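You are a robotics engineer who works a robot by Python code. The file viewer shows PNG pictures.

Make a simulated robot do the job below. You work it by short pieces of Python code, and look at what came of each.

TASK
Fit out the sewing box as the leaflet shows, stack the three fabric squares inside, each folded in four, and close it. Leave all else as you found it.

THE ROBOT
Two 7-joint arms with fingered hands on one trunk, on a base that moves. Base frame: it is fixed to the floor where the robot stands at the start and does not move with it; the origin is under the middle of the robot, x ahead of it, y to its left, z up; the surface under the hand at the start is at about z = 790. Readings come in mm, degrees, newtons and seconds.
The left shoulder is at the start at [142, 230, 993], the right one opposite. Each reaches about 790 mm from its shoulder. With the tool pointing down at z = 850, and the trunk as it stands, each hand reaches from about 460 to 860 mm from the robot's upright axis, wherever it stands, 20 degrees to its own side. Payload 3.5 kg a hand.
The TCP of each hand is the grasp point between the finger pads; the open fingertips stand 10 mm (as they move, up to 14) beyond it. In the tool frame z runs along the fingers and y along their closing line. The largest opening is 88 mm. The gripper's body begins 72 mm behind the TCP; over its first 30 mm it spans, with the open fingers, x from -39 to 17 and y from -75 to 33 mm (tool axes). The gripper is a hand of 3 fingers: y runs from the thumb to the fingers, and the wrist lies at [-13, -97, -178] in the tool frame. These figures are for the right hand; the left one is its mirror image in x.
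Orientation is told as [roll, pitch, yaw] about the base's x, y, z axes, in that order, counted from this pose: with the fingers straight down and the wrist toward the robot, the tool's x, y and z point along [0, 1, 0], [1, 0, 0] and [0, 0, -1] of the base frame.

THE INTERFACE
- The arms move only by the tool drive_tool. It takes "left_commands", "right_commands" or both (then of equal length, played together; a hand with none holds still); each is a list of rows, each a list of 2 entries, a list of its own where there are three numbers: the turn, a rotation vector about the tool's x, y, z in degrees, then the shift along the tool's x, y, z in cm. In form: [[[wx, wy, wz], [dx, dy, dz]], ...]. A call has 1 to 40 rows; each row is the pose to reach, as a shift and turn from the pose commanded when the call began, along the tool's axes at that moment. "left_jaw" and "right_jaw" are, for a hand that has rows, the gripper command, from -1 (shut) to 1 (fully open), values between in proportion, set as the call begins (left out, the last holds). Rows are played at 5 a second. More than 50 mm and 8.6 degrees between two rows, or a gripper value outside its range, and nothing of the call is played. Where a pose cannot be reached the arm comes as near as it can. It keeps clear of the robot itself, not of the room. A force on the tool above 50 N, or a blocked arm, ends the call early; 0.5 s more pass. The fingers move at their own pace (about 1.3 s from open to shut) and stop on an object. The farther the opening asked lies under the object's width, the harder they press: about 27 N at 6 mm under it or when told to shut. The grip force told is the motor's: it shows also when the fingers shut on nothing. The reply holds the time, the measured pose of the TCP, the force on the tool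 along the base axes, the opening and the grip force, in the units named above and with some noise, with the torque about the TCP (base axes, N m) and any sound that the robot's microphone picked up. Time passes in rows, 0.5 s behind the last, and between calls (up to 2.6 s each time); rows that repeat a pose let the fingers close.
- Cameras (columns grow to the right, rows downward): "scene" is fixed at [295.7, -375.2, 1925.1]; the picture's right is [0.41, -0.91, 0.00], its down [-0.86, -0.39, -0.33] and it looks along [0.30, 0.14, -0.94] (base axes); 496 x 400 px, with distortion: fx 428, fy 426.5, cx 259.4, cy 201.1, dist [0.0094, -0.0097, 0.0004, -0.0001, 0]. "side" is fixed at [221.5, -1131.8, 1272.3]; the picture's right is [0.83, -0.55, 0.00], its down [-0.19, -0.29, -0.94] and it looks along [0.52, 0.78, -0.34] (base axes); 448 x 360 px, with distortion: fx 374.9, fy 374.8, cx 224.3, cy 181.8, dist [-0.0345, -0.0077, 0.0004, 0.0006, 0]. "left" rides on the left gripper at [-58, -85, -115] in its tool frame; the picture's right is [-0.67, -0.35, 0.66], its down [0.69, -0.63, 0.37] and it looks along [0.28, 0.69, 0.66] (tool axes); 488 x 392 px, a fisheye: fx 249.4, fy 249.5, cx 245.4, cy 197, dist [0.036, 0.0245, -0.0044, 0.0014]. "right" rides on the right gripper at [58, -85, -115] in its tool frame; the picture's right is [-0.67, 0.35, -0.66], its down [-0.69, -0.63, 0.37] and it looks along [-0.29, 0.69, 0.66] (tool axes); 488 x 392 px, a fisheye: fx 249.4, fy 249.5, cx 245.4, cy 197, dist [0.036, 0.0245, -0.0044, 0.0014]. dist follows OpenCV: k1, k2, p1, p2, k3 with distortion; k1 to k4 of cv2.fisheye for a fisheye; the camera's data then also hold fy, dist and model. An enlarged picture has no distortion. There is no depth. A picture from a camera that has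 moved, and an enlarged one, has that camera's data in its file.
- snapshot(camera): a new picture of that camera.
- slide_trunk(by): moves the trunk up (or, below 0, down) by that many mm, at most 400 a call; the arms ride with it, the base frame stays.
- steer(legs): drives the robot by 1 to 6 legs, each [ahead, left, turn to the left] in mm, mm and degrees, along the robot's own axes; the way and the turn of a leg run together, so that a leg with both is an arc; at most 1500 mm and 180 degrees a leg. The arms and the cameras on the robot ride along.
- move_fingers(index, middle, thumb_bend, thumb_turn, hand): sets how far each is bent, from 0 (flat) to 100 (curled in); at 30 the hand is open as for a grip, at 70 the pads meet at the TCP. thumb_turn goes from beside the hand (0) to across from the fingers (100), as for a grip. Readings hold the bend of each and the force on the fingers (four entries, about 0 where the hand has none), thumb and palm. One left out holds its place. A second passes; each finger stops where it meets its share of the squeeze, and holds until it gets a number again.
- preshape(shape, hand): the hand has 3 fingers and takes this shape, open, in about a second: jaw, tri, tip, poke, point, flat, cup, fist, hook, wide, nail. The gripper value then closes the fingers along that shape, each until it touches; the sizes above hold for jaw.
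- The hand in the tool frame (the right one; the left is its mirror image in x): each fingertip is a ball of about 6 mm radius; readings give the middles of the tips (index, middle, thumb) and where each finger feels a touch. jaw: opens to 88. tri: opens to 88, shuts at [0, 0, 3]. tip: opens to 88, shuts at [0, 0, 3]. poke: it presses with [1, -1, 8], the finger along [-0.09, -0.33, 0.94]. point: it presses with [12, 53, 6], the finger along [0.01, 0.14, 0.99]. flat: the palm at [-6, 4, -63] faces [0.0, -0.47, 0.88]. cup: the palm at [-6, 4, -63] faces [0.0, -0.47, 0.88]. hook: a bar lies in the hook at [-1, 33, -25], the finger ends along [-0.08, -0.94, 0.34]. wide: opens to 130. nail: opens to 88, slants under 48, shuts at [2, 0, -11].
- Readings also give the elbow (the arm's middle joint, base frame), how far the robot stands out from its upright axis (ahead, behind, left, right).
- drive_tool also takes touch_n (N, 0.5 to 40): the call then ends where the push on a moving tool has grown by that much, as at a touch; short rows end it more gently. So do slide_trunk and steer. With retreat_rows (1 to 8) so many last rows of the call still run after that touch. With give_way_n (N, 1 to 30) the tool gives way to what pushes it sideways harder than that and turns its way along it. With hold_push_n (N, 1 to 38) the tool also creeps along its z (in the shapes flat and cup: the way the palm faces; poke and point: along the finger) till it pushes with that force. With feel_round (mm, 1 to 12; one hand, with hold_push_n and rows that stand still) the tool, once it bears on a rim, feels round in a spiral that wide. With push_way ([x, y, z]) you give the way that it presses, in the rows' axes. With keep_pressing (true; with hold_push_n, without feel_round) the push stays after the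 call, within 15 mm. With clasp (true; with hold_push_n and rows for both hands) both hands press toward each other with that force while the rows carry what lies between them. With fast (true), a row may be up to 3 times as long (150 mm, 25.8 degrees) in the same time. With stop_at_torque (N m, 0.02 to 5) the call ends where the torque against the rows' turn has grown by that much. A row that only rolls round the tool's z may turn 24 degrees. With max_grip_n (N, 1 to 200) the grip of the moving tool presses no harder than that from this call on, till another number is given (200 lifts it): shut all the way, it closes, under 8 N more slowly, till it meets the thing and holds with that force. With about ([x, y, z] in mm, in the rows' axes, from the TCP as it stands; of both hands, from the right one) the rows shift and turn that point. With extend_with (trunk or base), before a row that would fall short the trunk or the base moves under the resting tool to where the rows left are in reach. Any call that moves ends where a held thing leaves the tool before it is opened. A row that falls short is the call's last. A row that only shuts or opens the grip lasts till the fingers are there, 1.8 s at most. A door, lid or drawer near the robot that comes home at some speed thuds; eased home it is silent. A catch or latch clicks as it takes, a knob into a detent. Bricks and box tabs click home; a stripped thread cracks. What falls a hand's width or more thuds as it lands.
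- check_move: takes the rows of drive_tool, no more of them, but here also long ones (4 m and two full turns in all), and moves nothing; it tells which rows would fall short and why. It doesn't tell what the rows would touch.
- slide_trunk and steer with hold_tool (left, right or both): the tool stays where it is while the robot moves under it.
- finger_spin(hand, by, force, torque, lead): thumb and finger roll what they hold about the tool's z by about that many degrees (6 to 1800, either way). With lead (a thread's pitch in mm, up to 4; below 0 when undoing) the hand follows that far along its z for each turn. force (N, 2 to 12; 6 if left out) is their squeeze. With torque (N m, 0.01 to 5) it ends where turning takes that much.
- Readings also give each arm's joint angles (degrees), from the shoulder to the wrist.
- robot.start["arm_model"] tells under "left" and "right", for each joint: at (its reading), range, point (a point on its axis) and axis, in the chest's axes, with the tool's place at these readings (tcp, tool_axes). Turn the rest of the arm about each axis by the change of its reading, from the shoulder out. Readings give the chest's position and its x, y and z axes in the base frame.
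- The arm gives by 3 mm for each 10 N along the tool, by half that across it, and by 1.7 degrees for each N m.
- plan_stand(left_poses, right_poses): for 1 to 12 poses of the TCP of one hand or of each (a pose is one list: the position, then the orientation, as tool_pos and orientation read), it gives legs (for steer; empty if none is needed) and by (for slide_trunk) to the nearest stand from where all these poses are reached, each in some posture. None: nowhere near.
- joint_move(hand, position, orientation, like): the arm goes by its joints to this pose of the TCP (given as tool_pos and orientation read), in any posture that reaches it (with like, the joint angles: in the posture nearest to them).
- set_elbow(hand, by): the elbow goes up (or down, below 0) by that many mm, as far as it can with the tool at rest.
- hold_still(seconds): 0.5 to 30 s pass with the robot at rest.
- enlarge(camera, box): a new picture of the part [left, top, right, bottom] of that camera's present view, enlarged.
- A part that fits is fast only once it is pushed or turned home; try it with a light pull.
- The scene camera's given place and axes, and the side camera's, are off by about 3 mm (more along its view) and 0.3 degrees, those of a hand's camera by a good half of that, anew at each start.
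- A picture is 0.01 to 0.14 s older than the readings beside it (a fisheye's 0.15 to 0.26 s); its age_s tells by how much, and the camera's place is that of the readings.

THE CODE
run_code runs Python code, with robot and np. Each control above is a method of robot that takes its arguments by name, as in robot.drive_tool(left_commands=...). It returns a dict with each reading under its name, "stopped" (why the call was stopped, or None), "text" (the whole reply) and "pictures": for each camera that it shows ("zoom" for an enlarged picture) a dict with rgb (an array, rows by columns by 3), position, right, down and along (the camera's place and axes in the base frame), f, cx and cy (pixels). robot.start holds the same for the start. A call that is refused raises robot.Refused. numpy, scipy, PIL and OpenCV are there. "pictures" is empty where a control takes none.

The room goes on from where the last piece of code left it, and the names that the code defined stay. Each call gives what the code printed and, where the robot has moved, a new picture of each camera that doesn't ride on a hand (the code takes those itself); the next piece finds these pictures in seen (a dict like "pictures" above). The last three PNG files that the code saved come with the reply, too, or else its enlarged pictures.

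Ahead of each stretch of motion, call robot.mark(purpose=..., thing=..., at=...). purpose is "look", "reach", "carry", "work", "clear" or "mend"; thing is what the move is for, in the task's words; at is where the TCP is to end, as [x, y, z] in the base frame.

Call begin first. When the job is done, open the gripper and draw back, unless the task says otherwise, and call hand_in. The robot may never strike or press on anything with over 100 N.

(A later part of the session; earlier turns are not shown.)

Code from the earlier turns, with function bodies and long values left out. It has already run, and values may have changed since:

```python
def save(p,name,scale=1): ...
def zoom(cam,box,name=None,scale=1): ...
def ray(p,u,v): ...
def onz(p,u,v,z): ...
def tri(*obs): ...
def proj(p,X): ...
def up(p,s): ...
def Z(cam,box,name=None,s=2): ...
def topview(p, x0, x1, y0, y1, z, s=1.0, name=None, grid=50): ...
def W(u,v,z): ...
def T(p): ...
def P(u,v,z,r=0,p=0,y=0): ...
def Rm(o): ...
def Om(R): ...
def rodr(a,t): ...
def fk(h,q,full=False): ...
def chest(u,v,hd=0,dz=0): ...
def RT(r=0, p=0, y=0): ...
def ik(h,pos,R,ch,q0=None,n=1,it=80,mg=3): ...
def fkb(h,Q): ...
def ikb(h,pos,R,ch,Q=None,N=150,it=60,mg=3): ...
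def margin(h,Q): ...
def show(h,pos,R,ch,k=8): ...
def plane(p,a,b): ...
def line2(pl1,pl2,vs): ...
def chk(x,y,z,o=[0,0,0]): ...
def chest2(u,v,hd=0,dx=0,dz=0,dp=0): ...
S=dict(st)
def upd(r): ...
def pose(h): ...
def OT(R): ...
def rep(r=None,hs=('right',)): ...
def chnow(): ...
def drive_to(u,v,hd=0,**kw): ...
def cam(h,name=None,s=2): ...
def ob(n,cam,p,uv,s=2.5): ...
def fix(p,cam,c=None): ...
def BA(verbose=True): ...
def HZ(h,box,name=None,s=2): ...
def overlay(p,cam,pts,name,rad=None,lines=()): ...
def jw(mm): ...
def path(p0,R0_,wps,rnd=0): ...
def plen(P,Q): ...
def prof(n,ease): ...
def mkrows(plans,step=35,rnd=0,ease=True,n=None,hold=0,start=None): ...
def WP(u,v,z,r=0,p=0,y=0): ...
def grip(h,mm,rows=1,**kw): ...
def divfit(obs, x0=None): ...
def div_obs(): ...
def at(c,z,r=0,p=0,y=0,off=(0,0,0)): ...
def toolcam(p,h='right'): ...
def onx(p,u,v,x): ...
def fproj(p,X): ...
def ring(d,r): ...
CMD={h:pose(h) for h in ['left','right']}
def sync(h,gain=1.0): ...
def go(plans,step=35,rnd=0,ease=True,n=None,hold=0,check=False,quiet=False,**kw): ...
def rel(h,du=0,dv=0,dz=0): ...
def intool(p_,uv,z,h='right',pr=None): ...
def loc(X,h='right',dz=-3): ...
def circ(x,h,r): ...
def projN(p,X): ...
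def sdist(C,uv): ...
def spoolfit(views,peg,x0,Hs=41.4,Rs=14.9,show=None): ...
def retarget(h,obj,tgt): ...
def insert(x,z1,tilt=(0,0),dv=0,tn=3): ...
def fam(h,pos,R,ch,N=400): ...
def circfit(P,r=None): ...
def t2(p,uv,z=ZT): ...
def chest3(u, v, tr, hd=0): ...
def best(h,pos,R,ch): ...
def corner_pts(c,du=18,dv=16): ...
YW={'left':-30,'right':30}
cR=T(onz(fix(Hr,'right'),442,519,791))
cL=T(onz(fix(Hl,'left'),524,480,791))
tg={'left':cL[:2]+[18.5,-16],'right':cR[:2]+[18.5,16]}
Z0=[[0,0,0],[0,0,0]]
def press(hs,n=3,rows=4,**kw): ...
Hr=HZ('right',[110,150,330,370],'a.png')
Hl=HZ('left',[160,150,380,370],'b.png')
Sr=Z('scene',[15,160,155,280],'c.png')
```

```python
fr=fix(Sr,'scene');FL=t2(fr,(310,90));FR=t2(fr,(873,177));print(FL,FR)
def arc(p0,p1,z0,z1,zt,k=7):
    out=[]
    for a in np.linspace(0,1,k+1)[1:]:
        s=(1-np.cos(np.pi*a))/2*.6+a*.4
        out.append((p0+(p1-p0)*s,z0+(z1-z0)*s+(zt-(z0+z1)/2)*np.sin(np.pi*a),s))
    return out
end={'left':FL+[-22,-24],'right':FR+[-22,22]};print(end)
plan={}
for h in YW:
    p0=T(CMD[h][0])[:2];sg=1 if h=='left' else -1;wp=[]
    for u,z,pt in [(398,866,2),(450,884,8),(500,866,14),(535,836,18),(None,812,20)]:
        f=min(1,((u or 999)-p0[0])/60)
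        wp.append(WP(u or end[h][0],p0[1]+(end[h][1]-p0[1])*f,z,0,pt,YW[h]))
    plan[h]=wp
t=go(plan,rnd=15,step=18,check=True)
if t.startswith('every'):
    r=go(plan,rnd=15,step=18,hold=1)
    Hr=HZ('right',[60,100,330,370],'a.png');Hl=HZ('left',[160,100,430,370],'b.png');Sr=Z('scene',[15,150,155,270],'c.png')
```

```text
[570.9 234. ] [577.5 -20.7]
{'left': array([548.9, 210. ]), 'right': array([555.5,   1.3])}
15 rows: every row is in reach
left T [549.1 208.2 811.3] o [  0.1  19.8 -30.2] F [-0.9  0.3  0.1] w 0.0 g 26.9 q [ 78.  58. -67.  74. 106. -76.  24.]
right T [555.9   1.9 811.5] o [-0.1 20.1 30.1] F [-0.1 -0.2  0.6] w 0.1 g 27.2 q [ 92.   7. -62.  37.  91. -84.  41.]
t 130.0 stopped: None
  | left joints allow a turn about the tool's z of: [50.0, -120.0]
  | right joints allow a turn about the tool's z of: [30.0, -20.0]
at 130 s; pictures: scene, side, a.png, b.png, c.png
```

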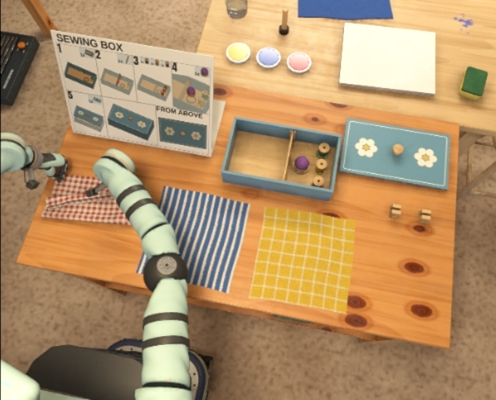

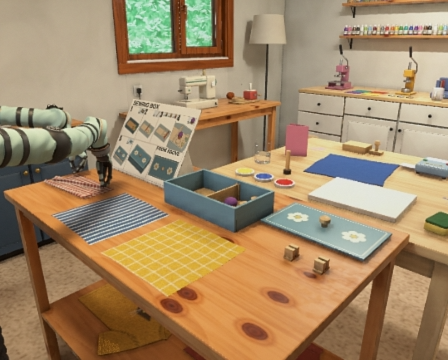

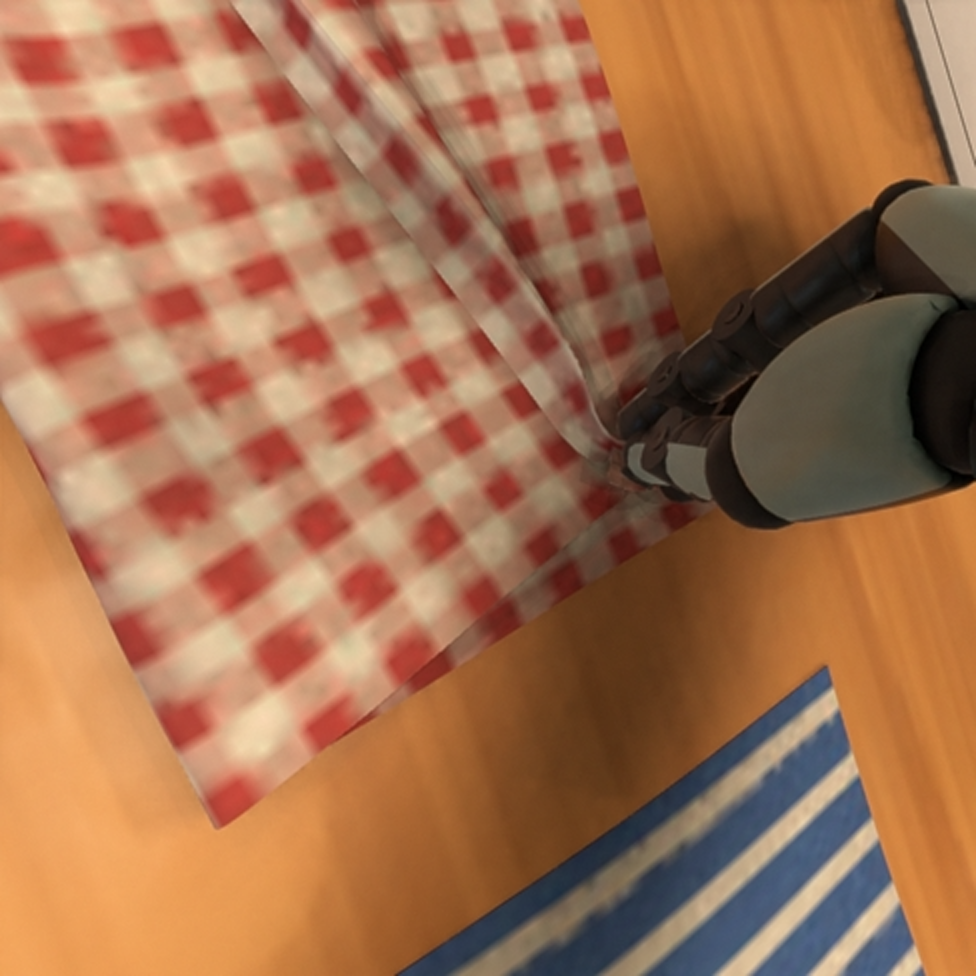

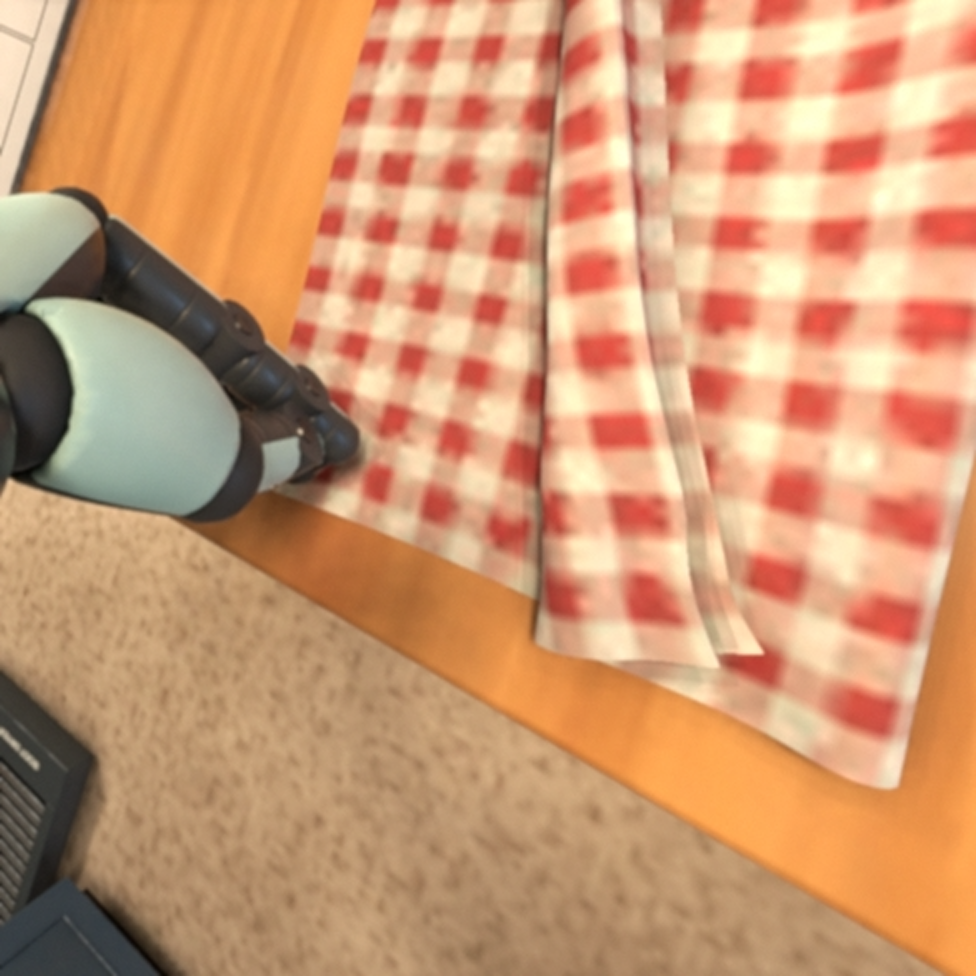

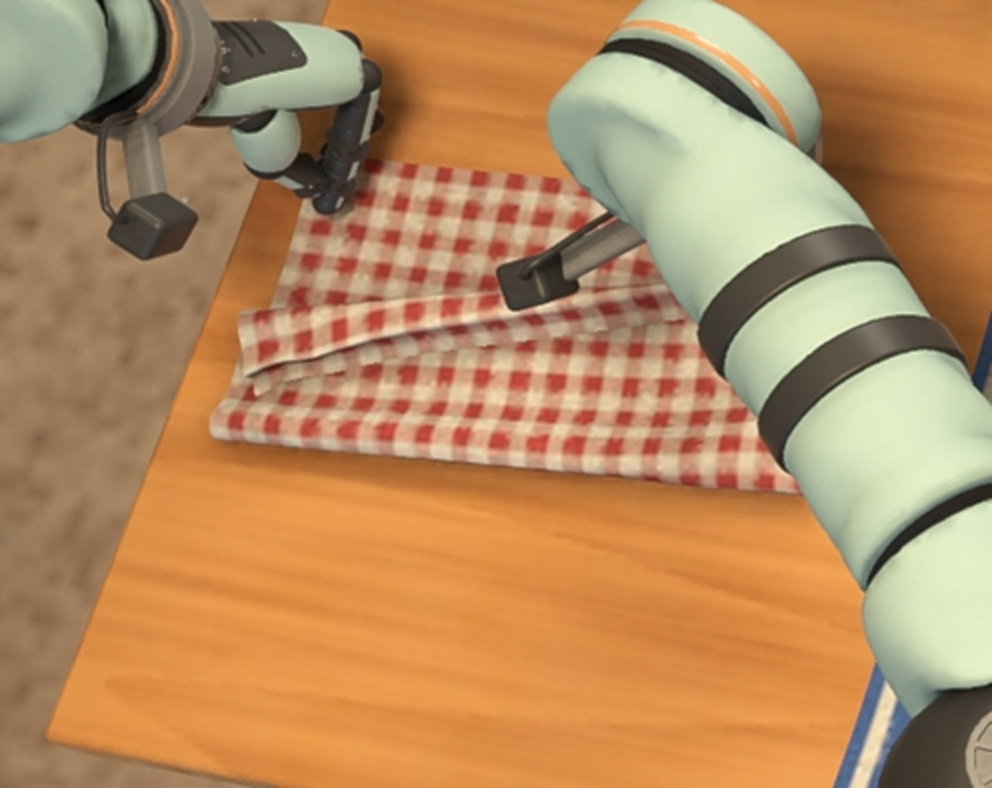

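```python
Sr=Z('scene',[35,185,85,230],'a.png');Dr=Z('side',[35,160,115,205],'b.png');Hl2=HZ('left',[280,230,400,330],'c.png')
print(S['left_fingertips'],S['left_finger forces'],S['right_fingertips'],S['right_finger forces'])
```

```text
[[-5.5, -1.4, 2.1], [6.6, 1.1, 1.9], [-0.2, 1.8, 0.2]] [0.0, 0.0, 0.0, 0.0, 0.0, 0.0] [[5.9, 2.7, 3.0], [-8.7, -2.0, 2.5], [0.0, -2.5, 2.3]] [0.0, 0.1, 0.1, 0.1, 0.0, 0.0]
at 130 s; pictures: a.png, b.png, c.png
```

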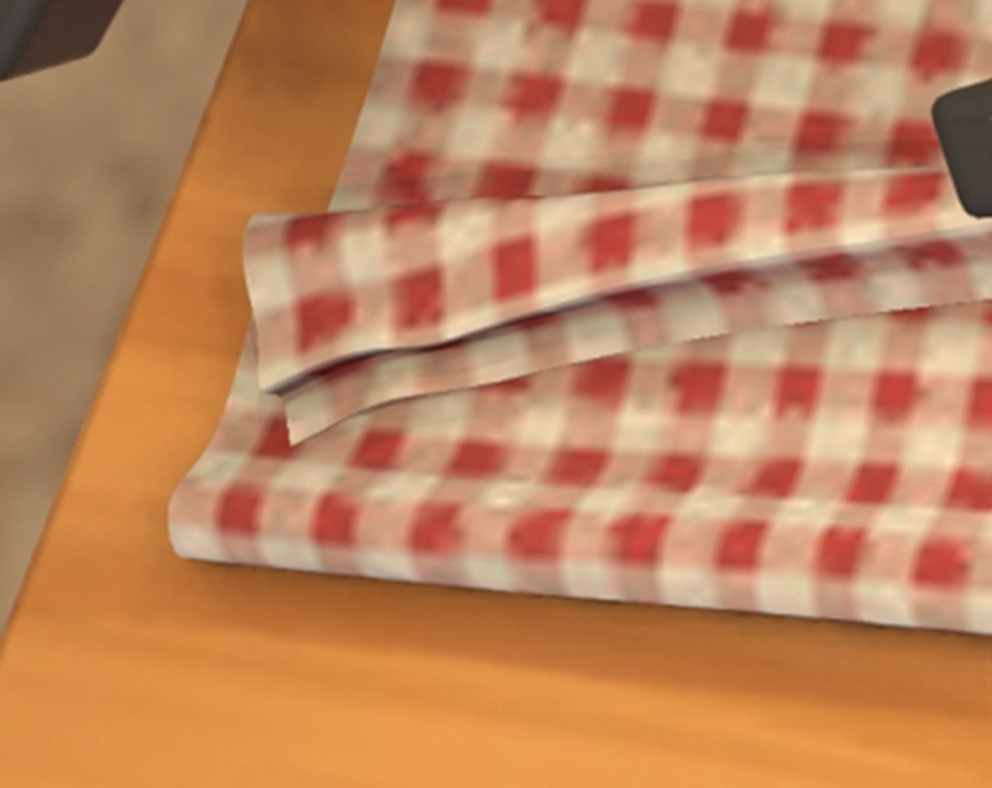

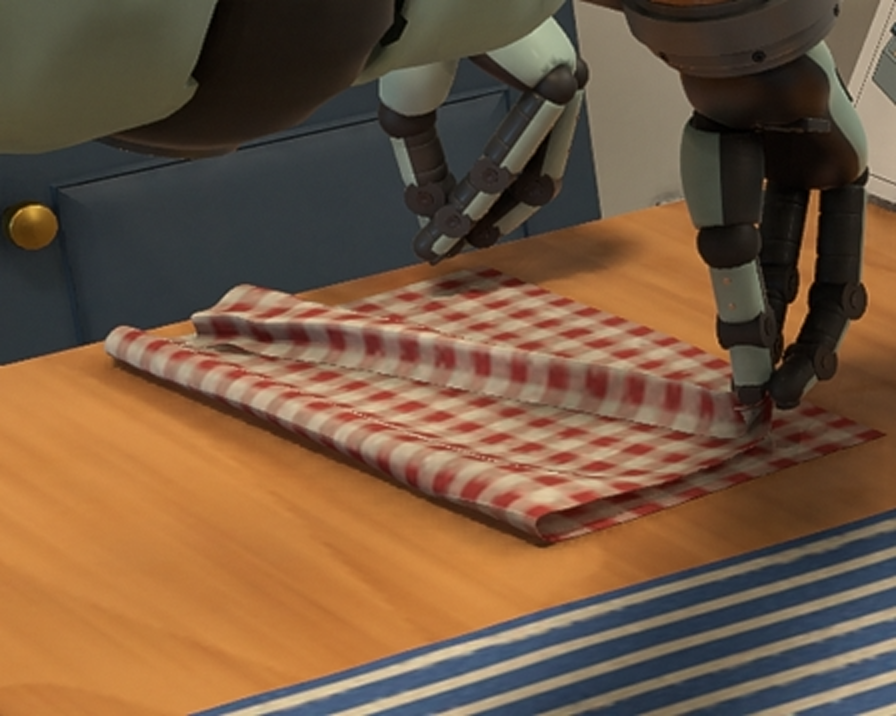

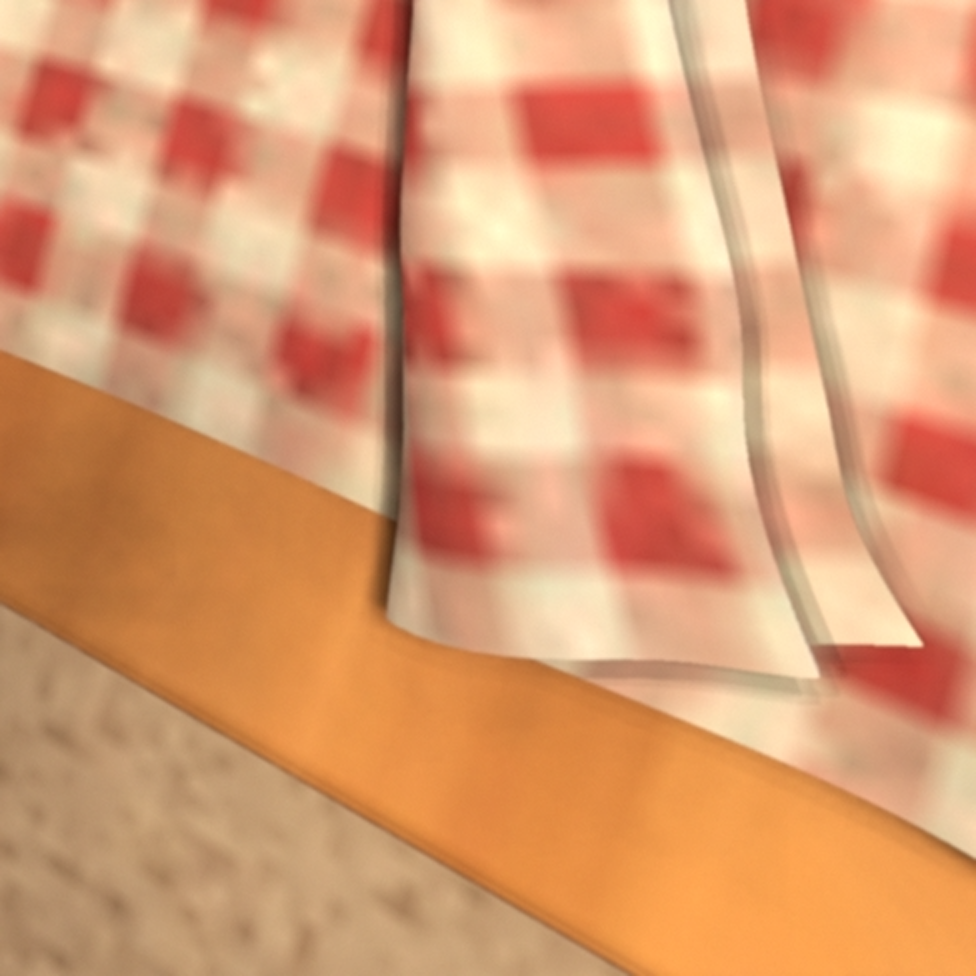

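```python
fr=fix(Sr,'scene');fl=fix(Hl2,'left');fd=fix(Dr,'side');fl1=fix(Hl,'left')
for n,o in {'backfold L':[(fr,247,222),(fl,388,615)],'ridge L':[(fr,262,390),(fl,818,678),(fd,193,318)],'corner':[(fr,291,445),(fl,922,645)],'main fold L':[(fr,170,520),(fl1,898,785),(fd,105,345)],'red sq':[(fr,323,320),(fl,665,520)],'red sq2':[(fr,420,298),(fl,632,322)],'red sq3':[(fr,515,268),(fl,588,125)],'toplayer':[(fr,380,448),(fl,950,465)]}.items():
    x_,e=tri(*o);print(n,T(x_),np.round(e,1))
print('FR',t2(fd,(886,434)),'fold R',t2(fd,(545,545)),'FL',t2(fd,(492,268)))
fh=fix(Hr,'right');print('fold R top',T(tri((fd,537,520),(fh,219,828))[0]))
```

```text
backfold L [491.9 227.1 808.2] [2. 2.]
ridge L [465.2 217.7 803.2] [1.2 0.9 0.4]
corner [458.9 212.8 799.2] [1. 1.]
main fold L [439.8 224.6 800. ] [3.7 2.3 2.1]
red sq [477.2 209.5 809.4] [0.7 0.7]
red sq2 [483.5 196.2 809.1] [0.4 0.4]
red sq3 [490.7 182.7 810.3] [0.2 0.2]
toplayer [460.9 199.1 799.2] [0.7 0.7]
FR [583.3 -21.4] fold R [463.9 -27.7] FL [574.4 226.6]
fold R top [461.8 -30.  800.5]
at 130 s; pictures: none, as the robot has not moved
```

```python
print([t2(fr,uv,799) for uv in [(291,445),(375,408),(500,382),(620,355)]],[t2(fr,uv,806) for uv in [(262,390),(370,355),(480,333),(620,292)]])
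robot.mark(purpose='mend',thing='red fabric square',at=W(471,203,808).tolist())
plan={'left':[WP(540,208,835,0,15,-22),WP(471,204,835,0,0,5),WP(471,204,808.5,0,0,5)]}
t=go(plan,rnd=10,step=18,check=True)
if t.startswith('every'):
    r=go(plan,rnd=10,step=18,hold=1,left_jaw=jw(24))
    Hl=HZ('left',[190,170,350,330],'a.png');Sr=Z('scene',[25,180,85,235],'b.png');Dr=Z('side',[35,160,115,205],'c.png')
```

```text
[array([458.4, 213.8]), array([466.8, 202.8]), array([474.6, 184.8]), array([482.5, 167.5])] [array([464.6, 217.4]), array([473.4, 202.7]), array([480.1, 186.8]), array([490.9, 167.4])]
15 rows: every row is in reach
left T [468.2 203.7 808.3] o [-0.2  0.2  4.6] F [-0.1 -0.9  0.5] w 24.4 g 0.0 q [ 68.  75. -70. 116.  62. -73.  98.]
t 133.6 stopped: None
  | left joints allow a turn about the tool's z of: [40.0, -60.0]
at 134 s; pictures: scene, side, a.png, b.png, c.png
```

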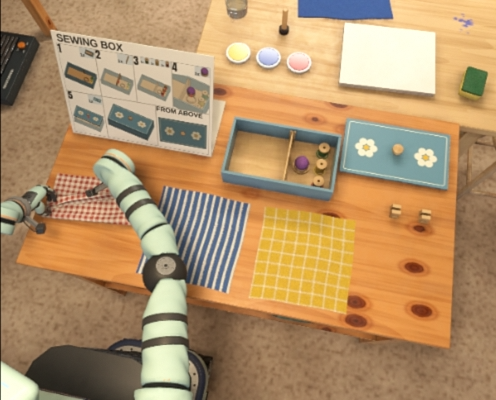

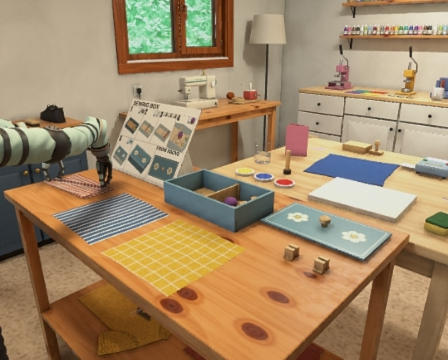

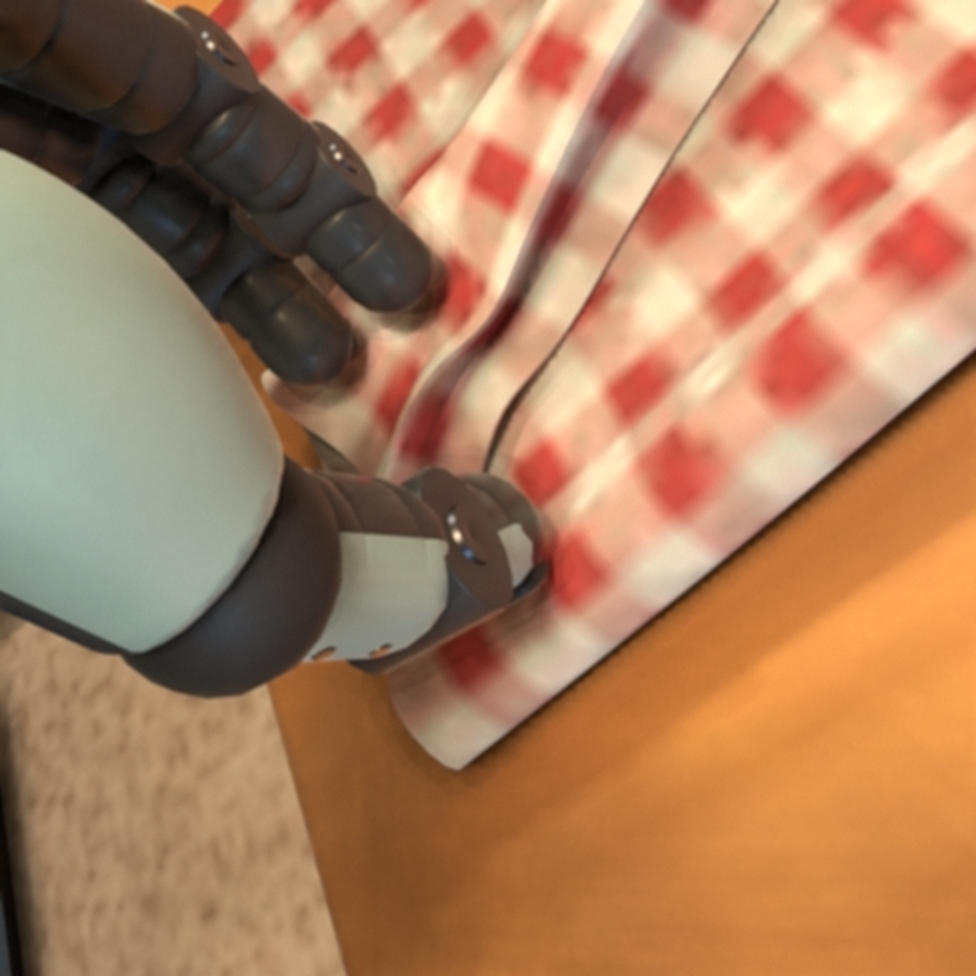

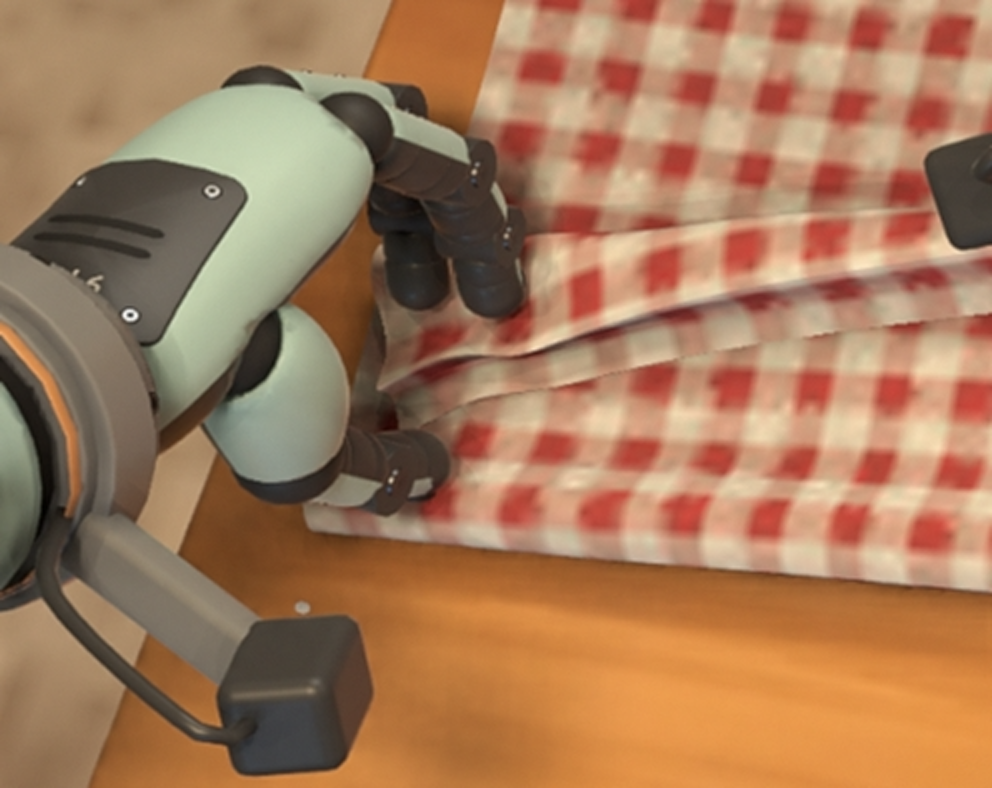

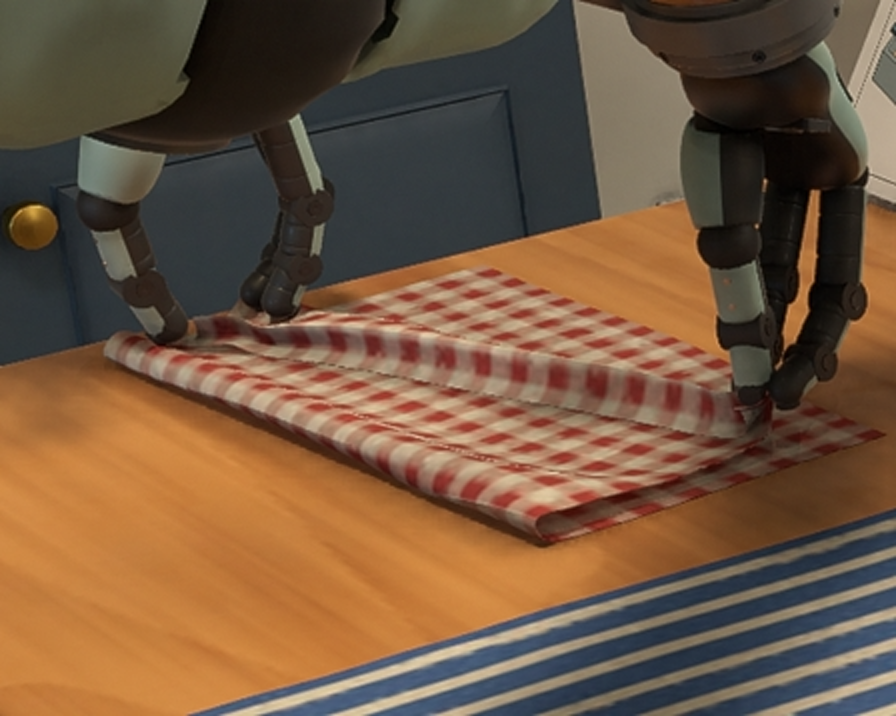

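```python
r=grip('left',0,rows=6,max_grip_n=7)
Hl=HZ('left',[190,170,350,330],'a.png')
r=go({'left':[rel('left',6,0,18)]},n=4,hold=1);print(S['left_fingertips'])
Hl=HZ('left',[190,170,350,330],'b.png');Dr=Z('side',[35,160,115,205],'c.png')
```

```text
left T [468.2 203.9 808.7] o [-0.1  0.2  4.6] F [ 0.3 -1.   0.2] w 0.0 g 7.1 q [ 68.  75. -70. 116.  62. -73.  98.]
t 135.3 stopped: None
  | left joints allow a turn about the tool's z of: [40.0, -60.0]
[[-6.2, 3.3, 4.3], [9.0, 1.1, 3.9], [0.2, -4.3, 3.3]] [0.0, 0.0, 0.0, 0.0, 0.2, 0.0]
left T [476.  204.7 825.7] o [-0.1  0.2  4.6] F [-0.3  0.6 -0.1] w 0.0 g 7.2 q [ 71.  76. -71. 116.  65. -73.  96.]
t 136.9 stopped: None
  | left joints allow a turn about the tool's z of: [160.0, -60.0]
[[-5.4, 3.3, 3.2], [8.8, 0.5, 2.4], [0.7, -2.9, 2.2]]
at 138 s; pictures: scene, side, a.png, b.png, c.png
```

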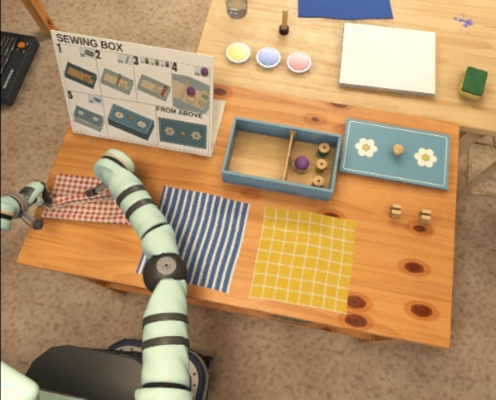

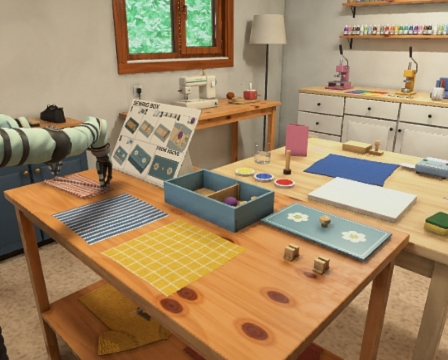

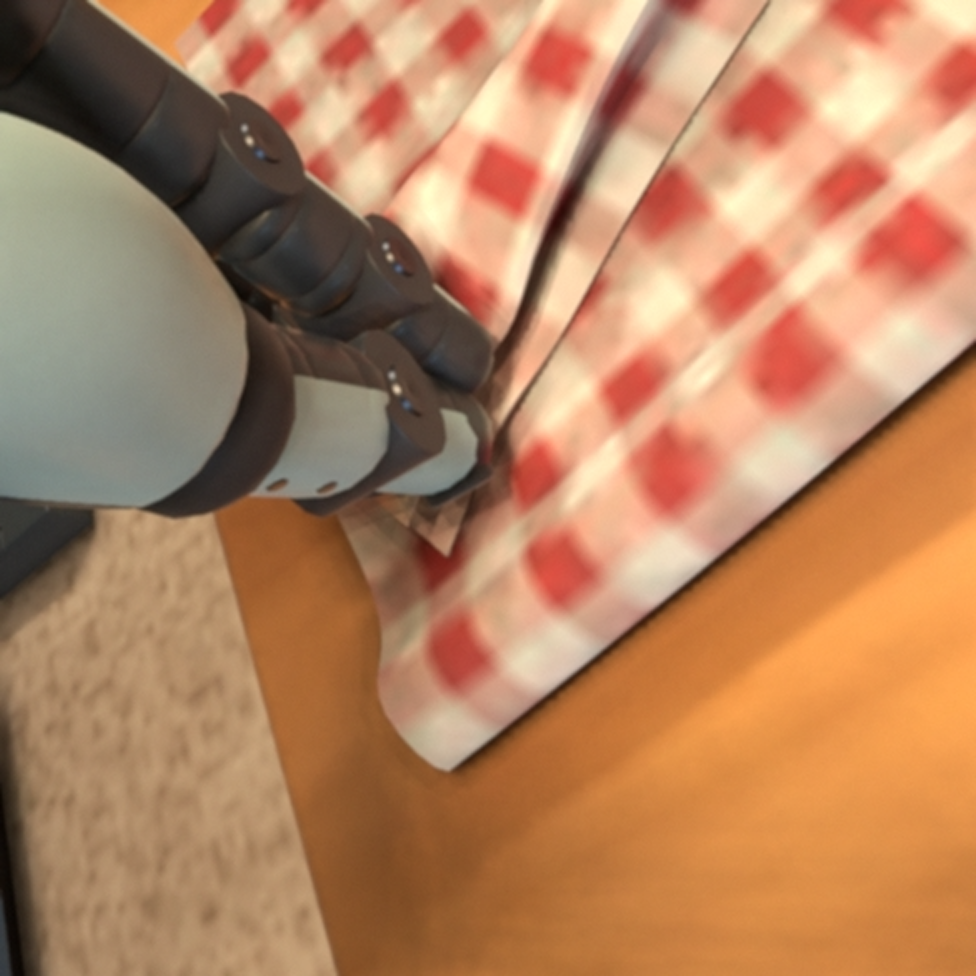

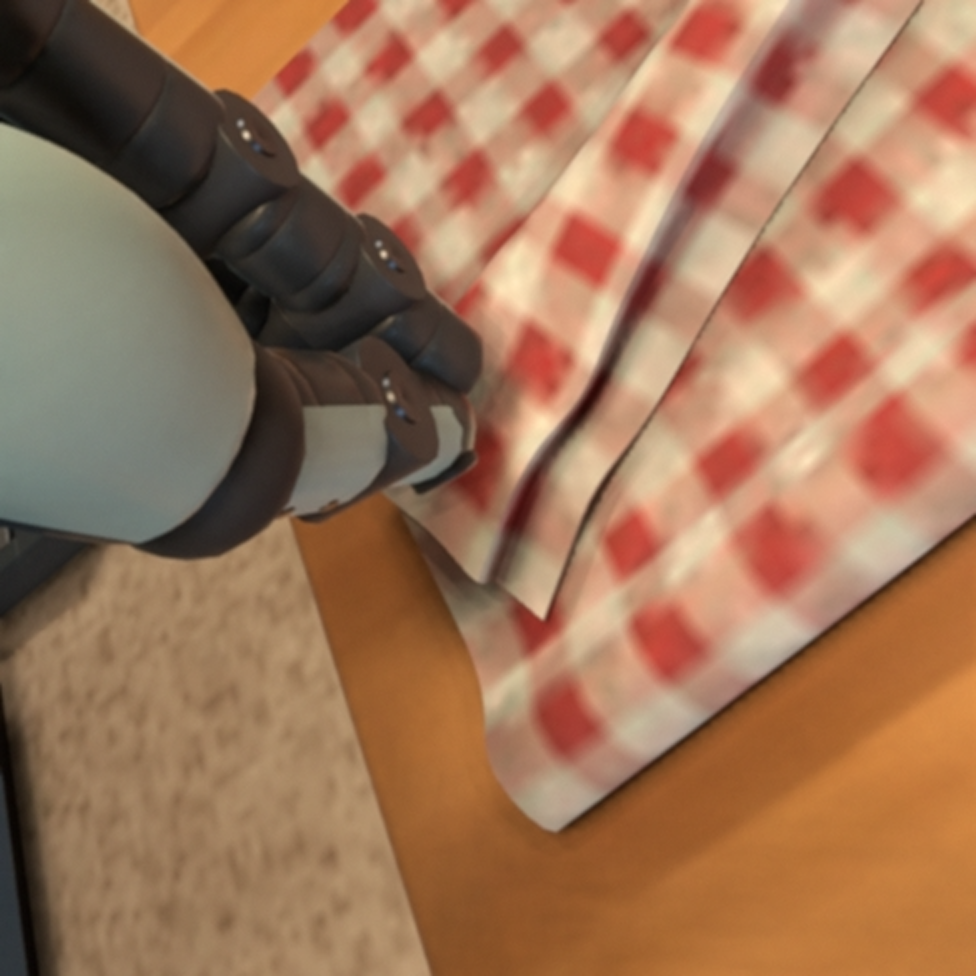

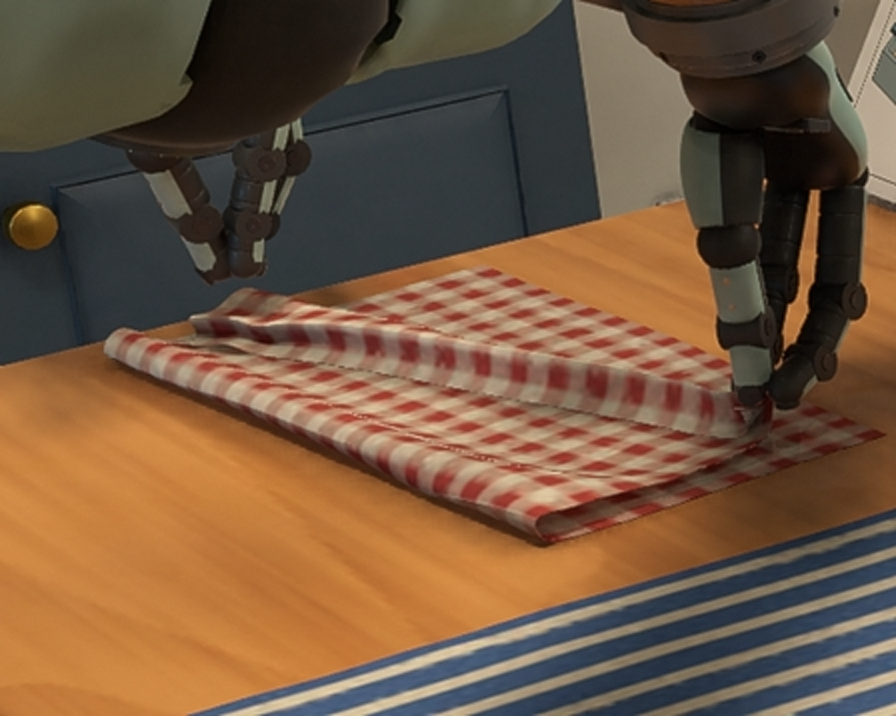

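```python
r=go({'left':[WP(478,204,818,0,0,5),WP(478,204,803,0,0,5)]},n=5,left_jaw=jw(20),touch_n=1.5)
r=press(['left'],1.5,4)
Hl=HZ('left',[190,170,350,330],'a.png')
r=press(['left'],1.5,7,left_jaw=-1,max_grip_n=7)
Hl=HZ('left',[190,170,350,330],'b.png');Dr=Z('side',[35,160,115,205],'c.png')
```

```text
left T [478.  203.8 801.6] o [-0.1 -0.2  5.3] F [ 0.5 -0.  -0.3] w 18.6 g 0.1 q [ 68.  74. -71. 114.  61. -72.  98.]
t 142.2 stopped: None
  | left joints allow a turn about the tool's z of: [40.0, -60.0]
left T [478.8 205.4 801.7] o [-0.1 -0.3  5.3] F [-0.7 -0.8  0.8] w 18.9 g 0.1 q [ 68.  74. -71. 114.  61. -72.  98.]
t 143.3 stopped: None
  | left joints allow a turn about the tool's z of: [40.0, -60.0]
left [[-5.4, 16.0, 3.7], [8.3, 15.1, 3.7], [0.1, -17.0, 3.0]] [0.0, 0.0, 0.0, 0.1, 0.0, 0.0]
left T [478.4 204.8 802.2] o [-0.1 -0.3  5.3] F [0.4 0.4 1.7] w 0.3 g 7.5 q [ 68.  74. -71. 114.  61. -72.  98.]
t 145.9 stopped: None
  | left joints allow a turn about the tool's z of: [40.0, -60.0]
left [[-4.8, 3.3, 3.4], [9.2, 1.5, 4.9], [-0.2, -6.3, 4.6]] [0.1, 0.1, 0.0, 0.0, 0.1, 0.0]
at 147 s; pictures: scene, side, a.png, b.png, c.png
```

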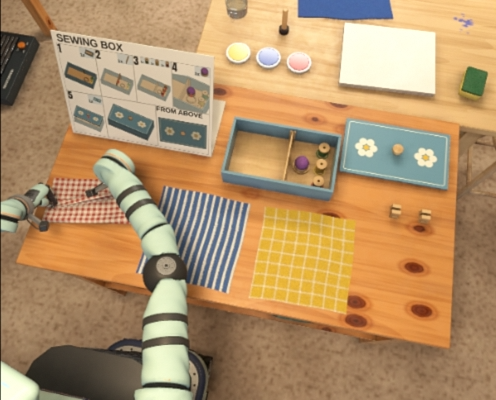

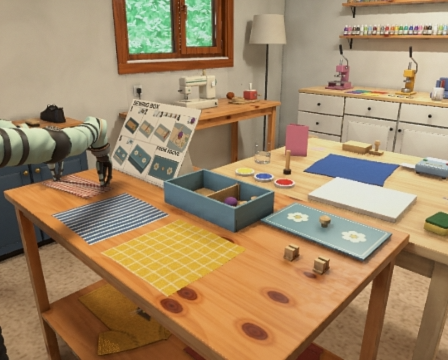

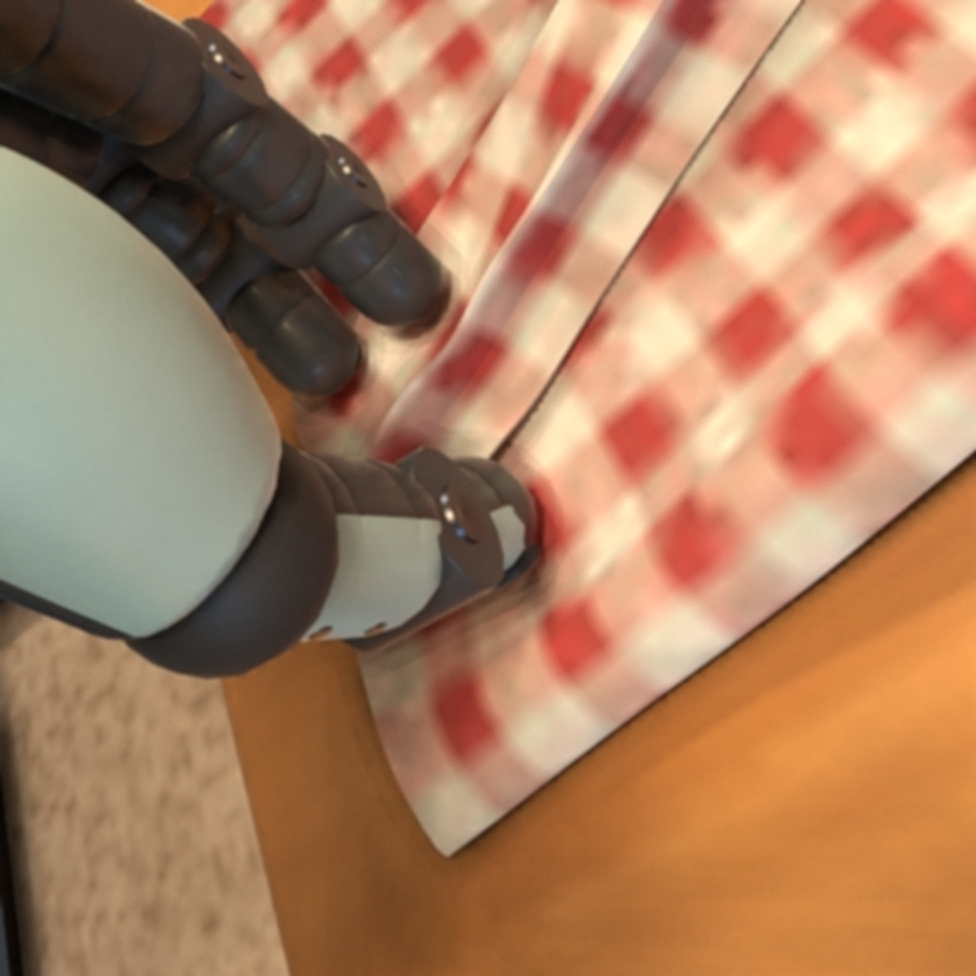

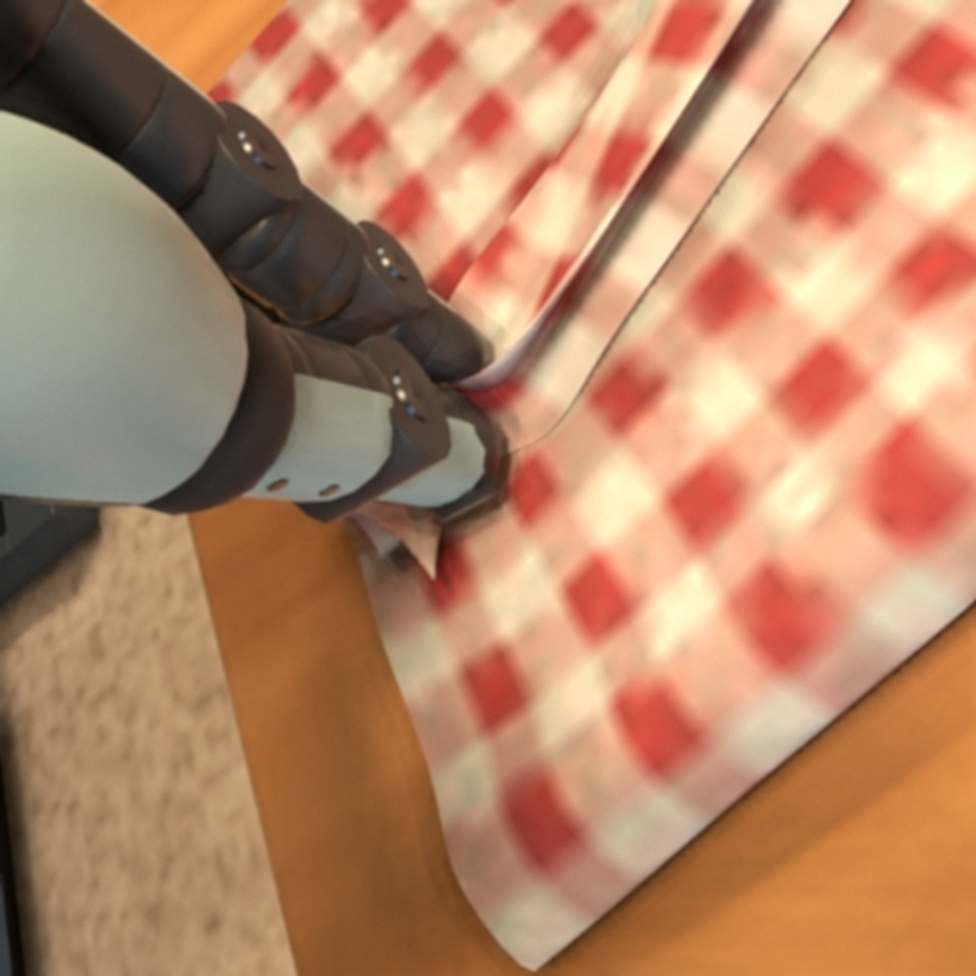

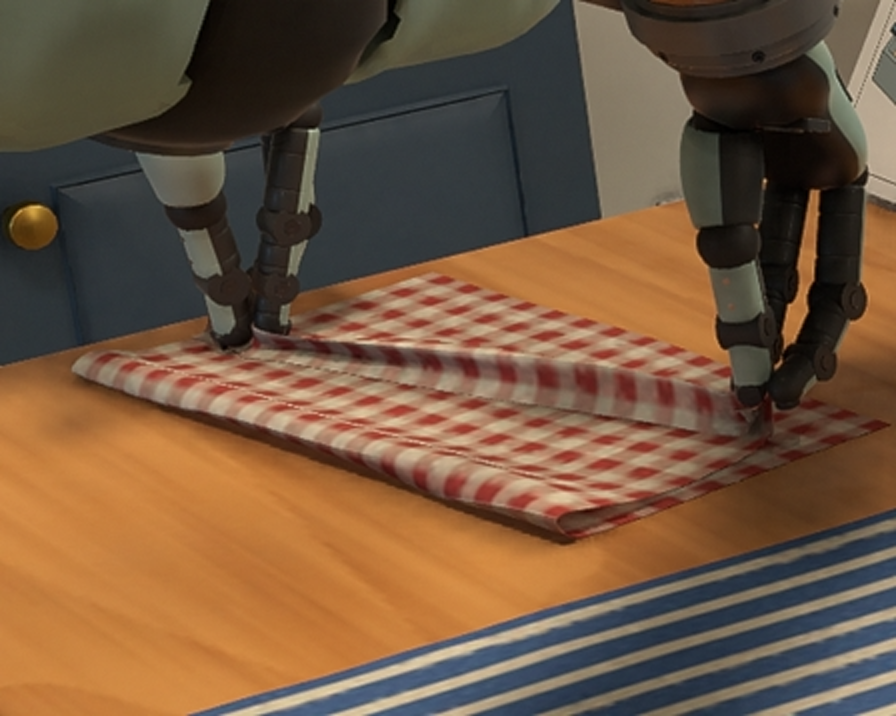

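```python
r=go({'left':[rel('left',6,0,20)]},n=4,hold=1);print(S['left_fingertips'])
Hl=HZ('left',[190,150,380,340],'a.png');Sr=Z('scene',[15,160,155,260],'b.png');Dr=Z('side',[35,160,115,205],'c.png')
```

```text
left T [485.  204.4 822.2] o [-0.1 -0.3  5.3] F [-0.2  0.7 -0.4] w 0.3 g 7.0 q [ 71.  74. -70. 114.  65. -73.  96.]
t 150.7 stopped: None
  | left joints allow a turn about the tool's z of: [170.0, -60.0]
[[-5.0, 4.0, 4.6], [9.2, 1.5, 4.9], [-0.2, -6.3, 4.6]]
at 152 s; pictures: scene, side, a.png, b.png, c.png
```

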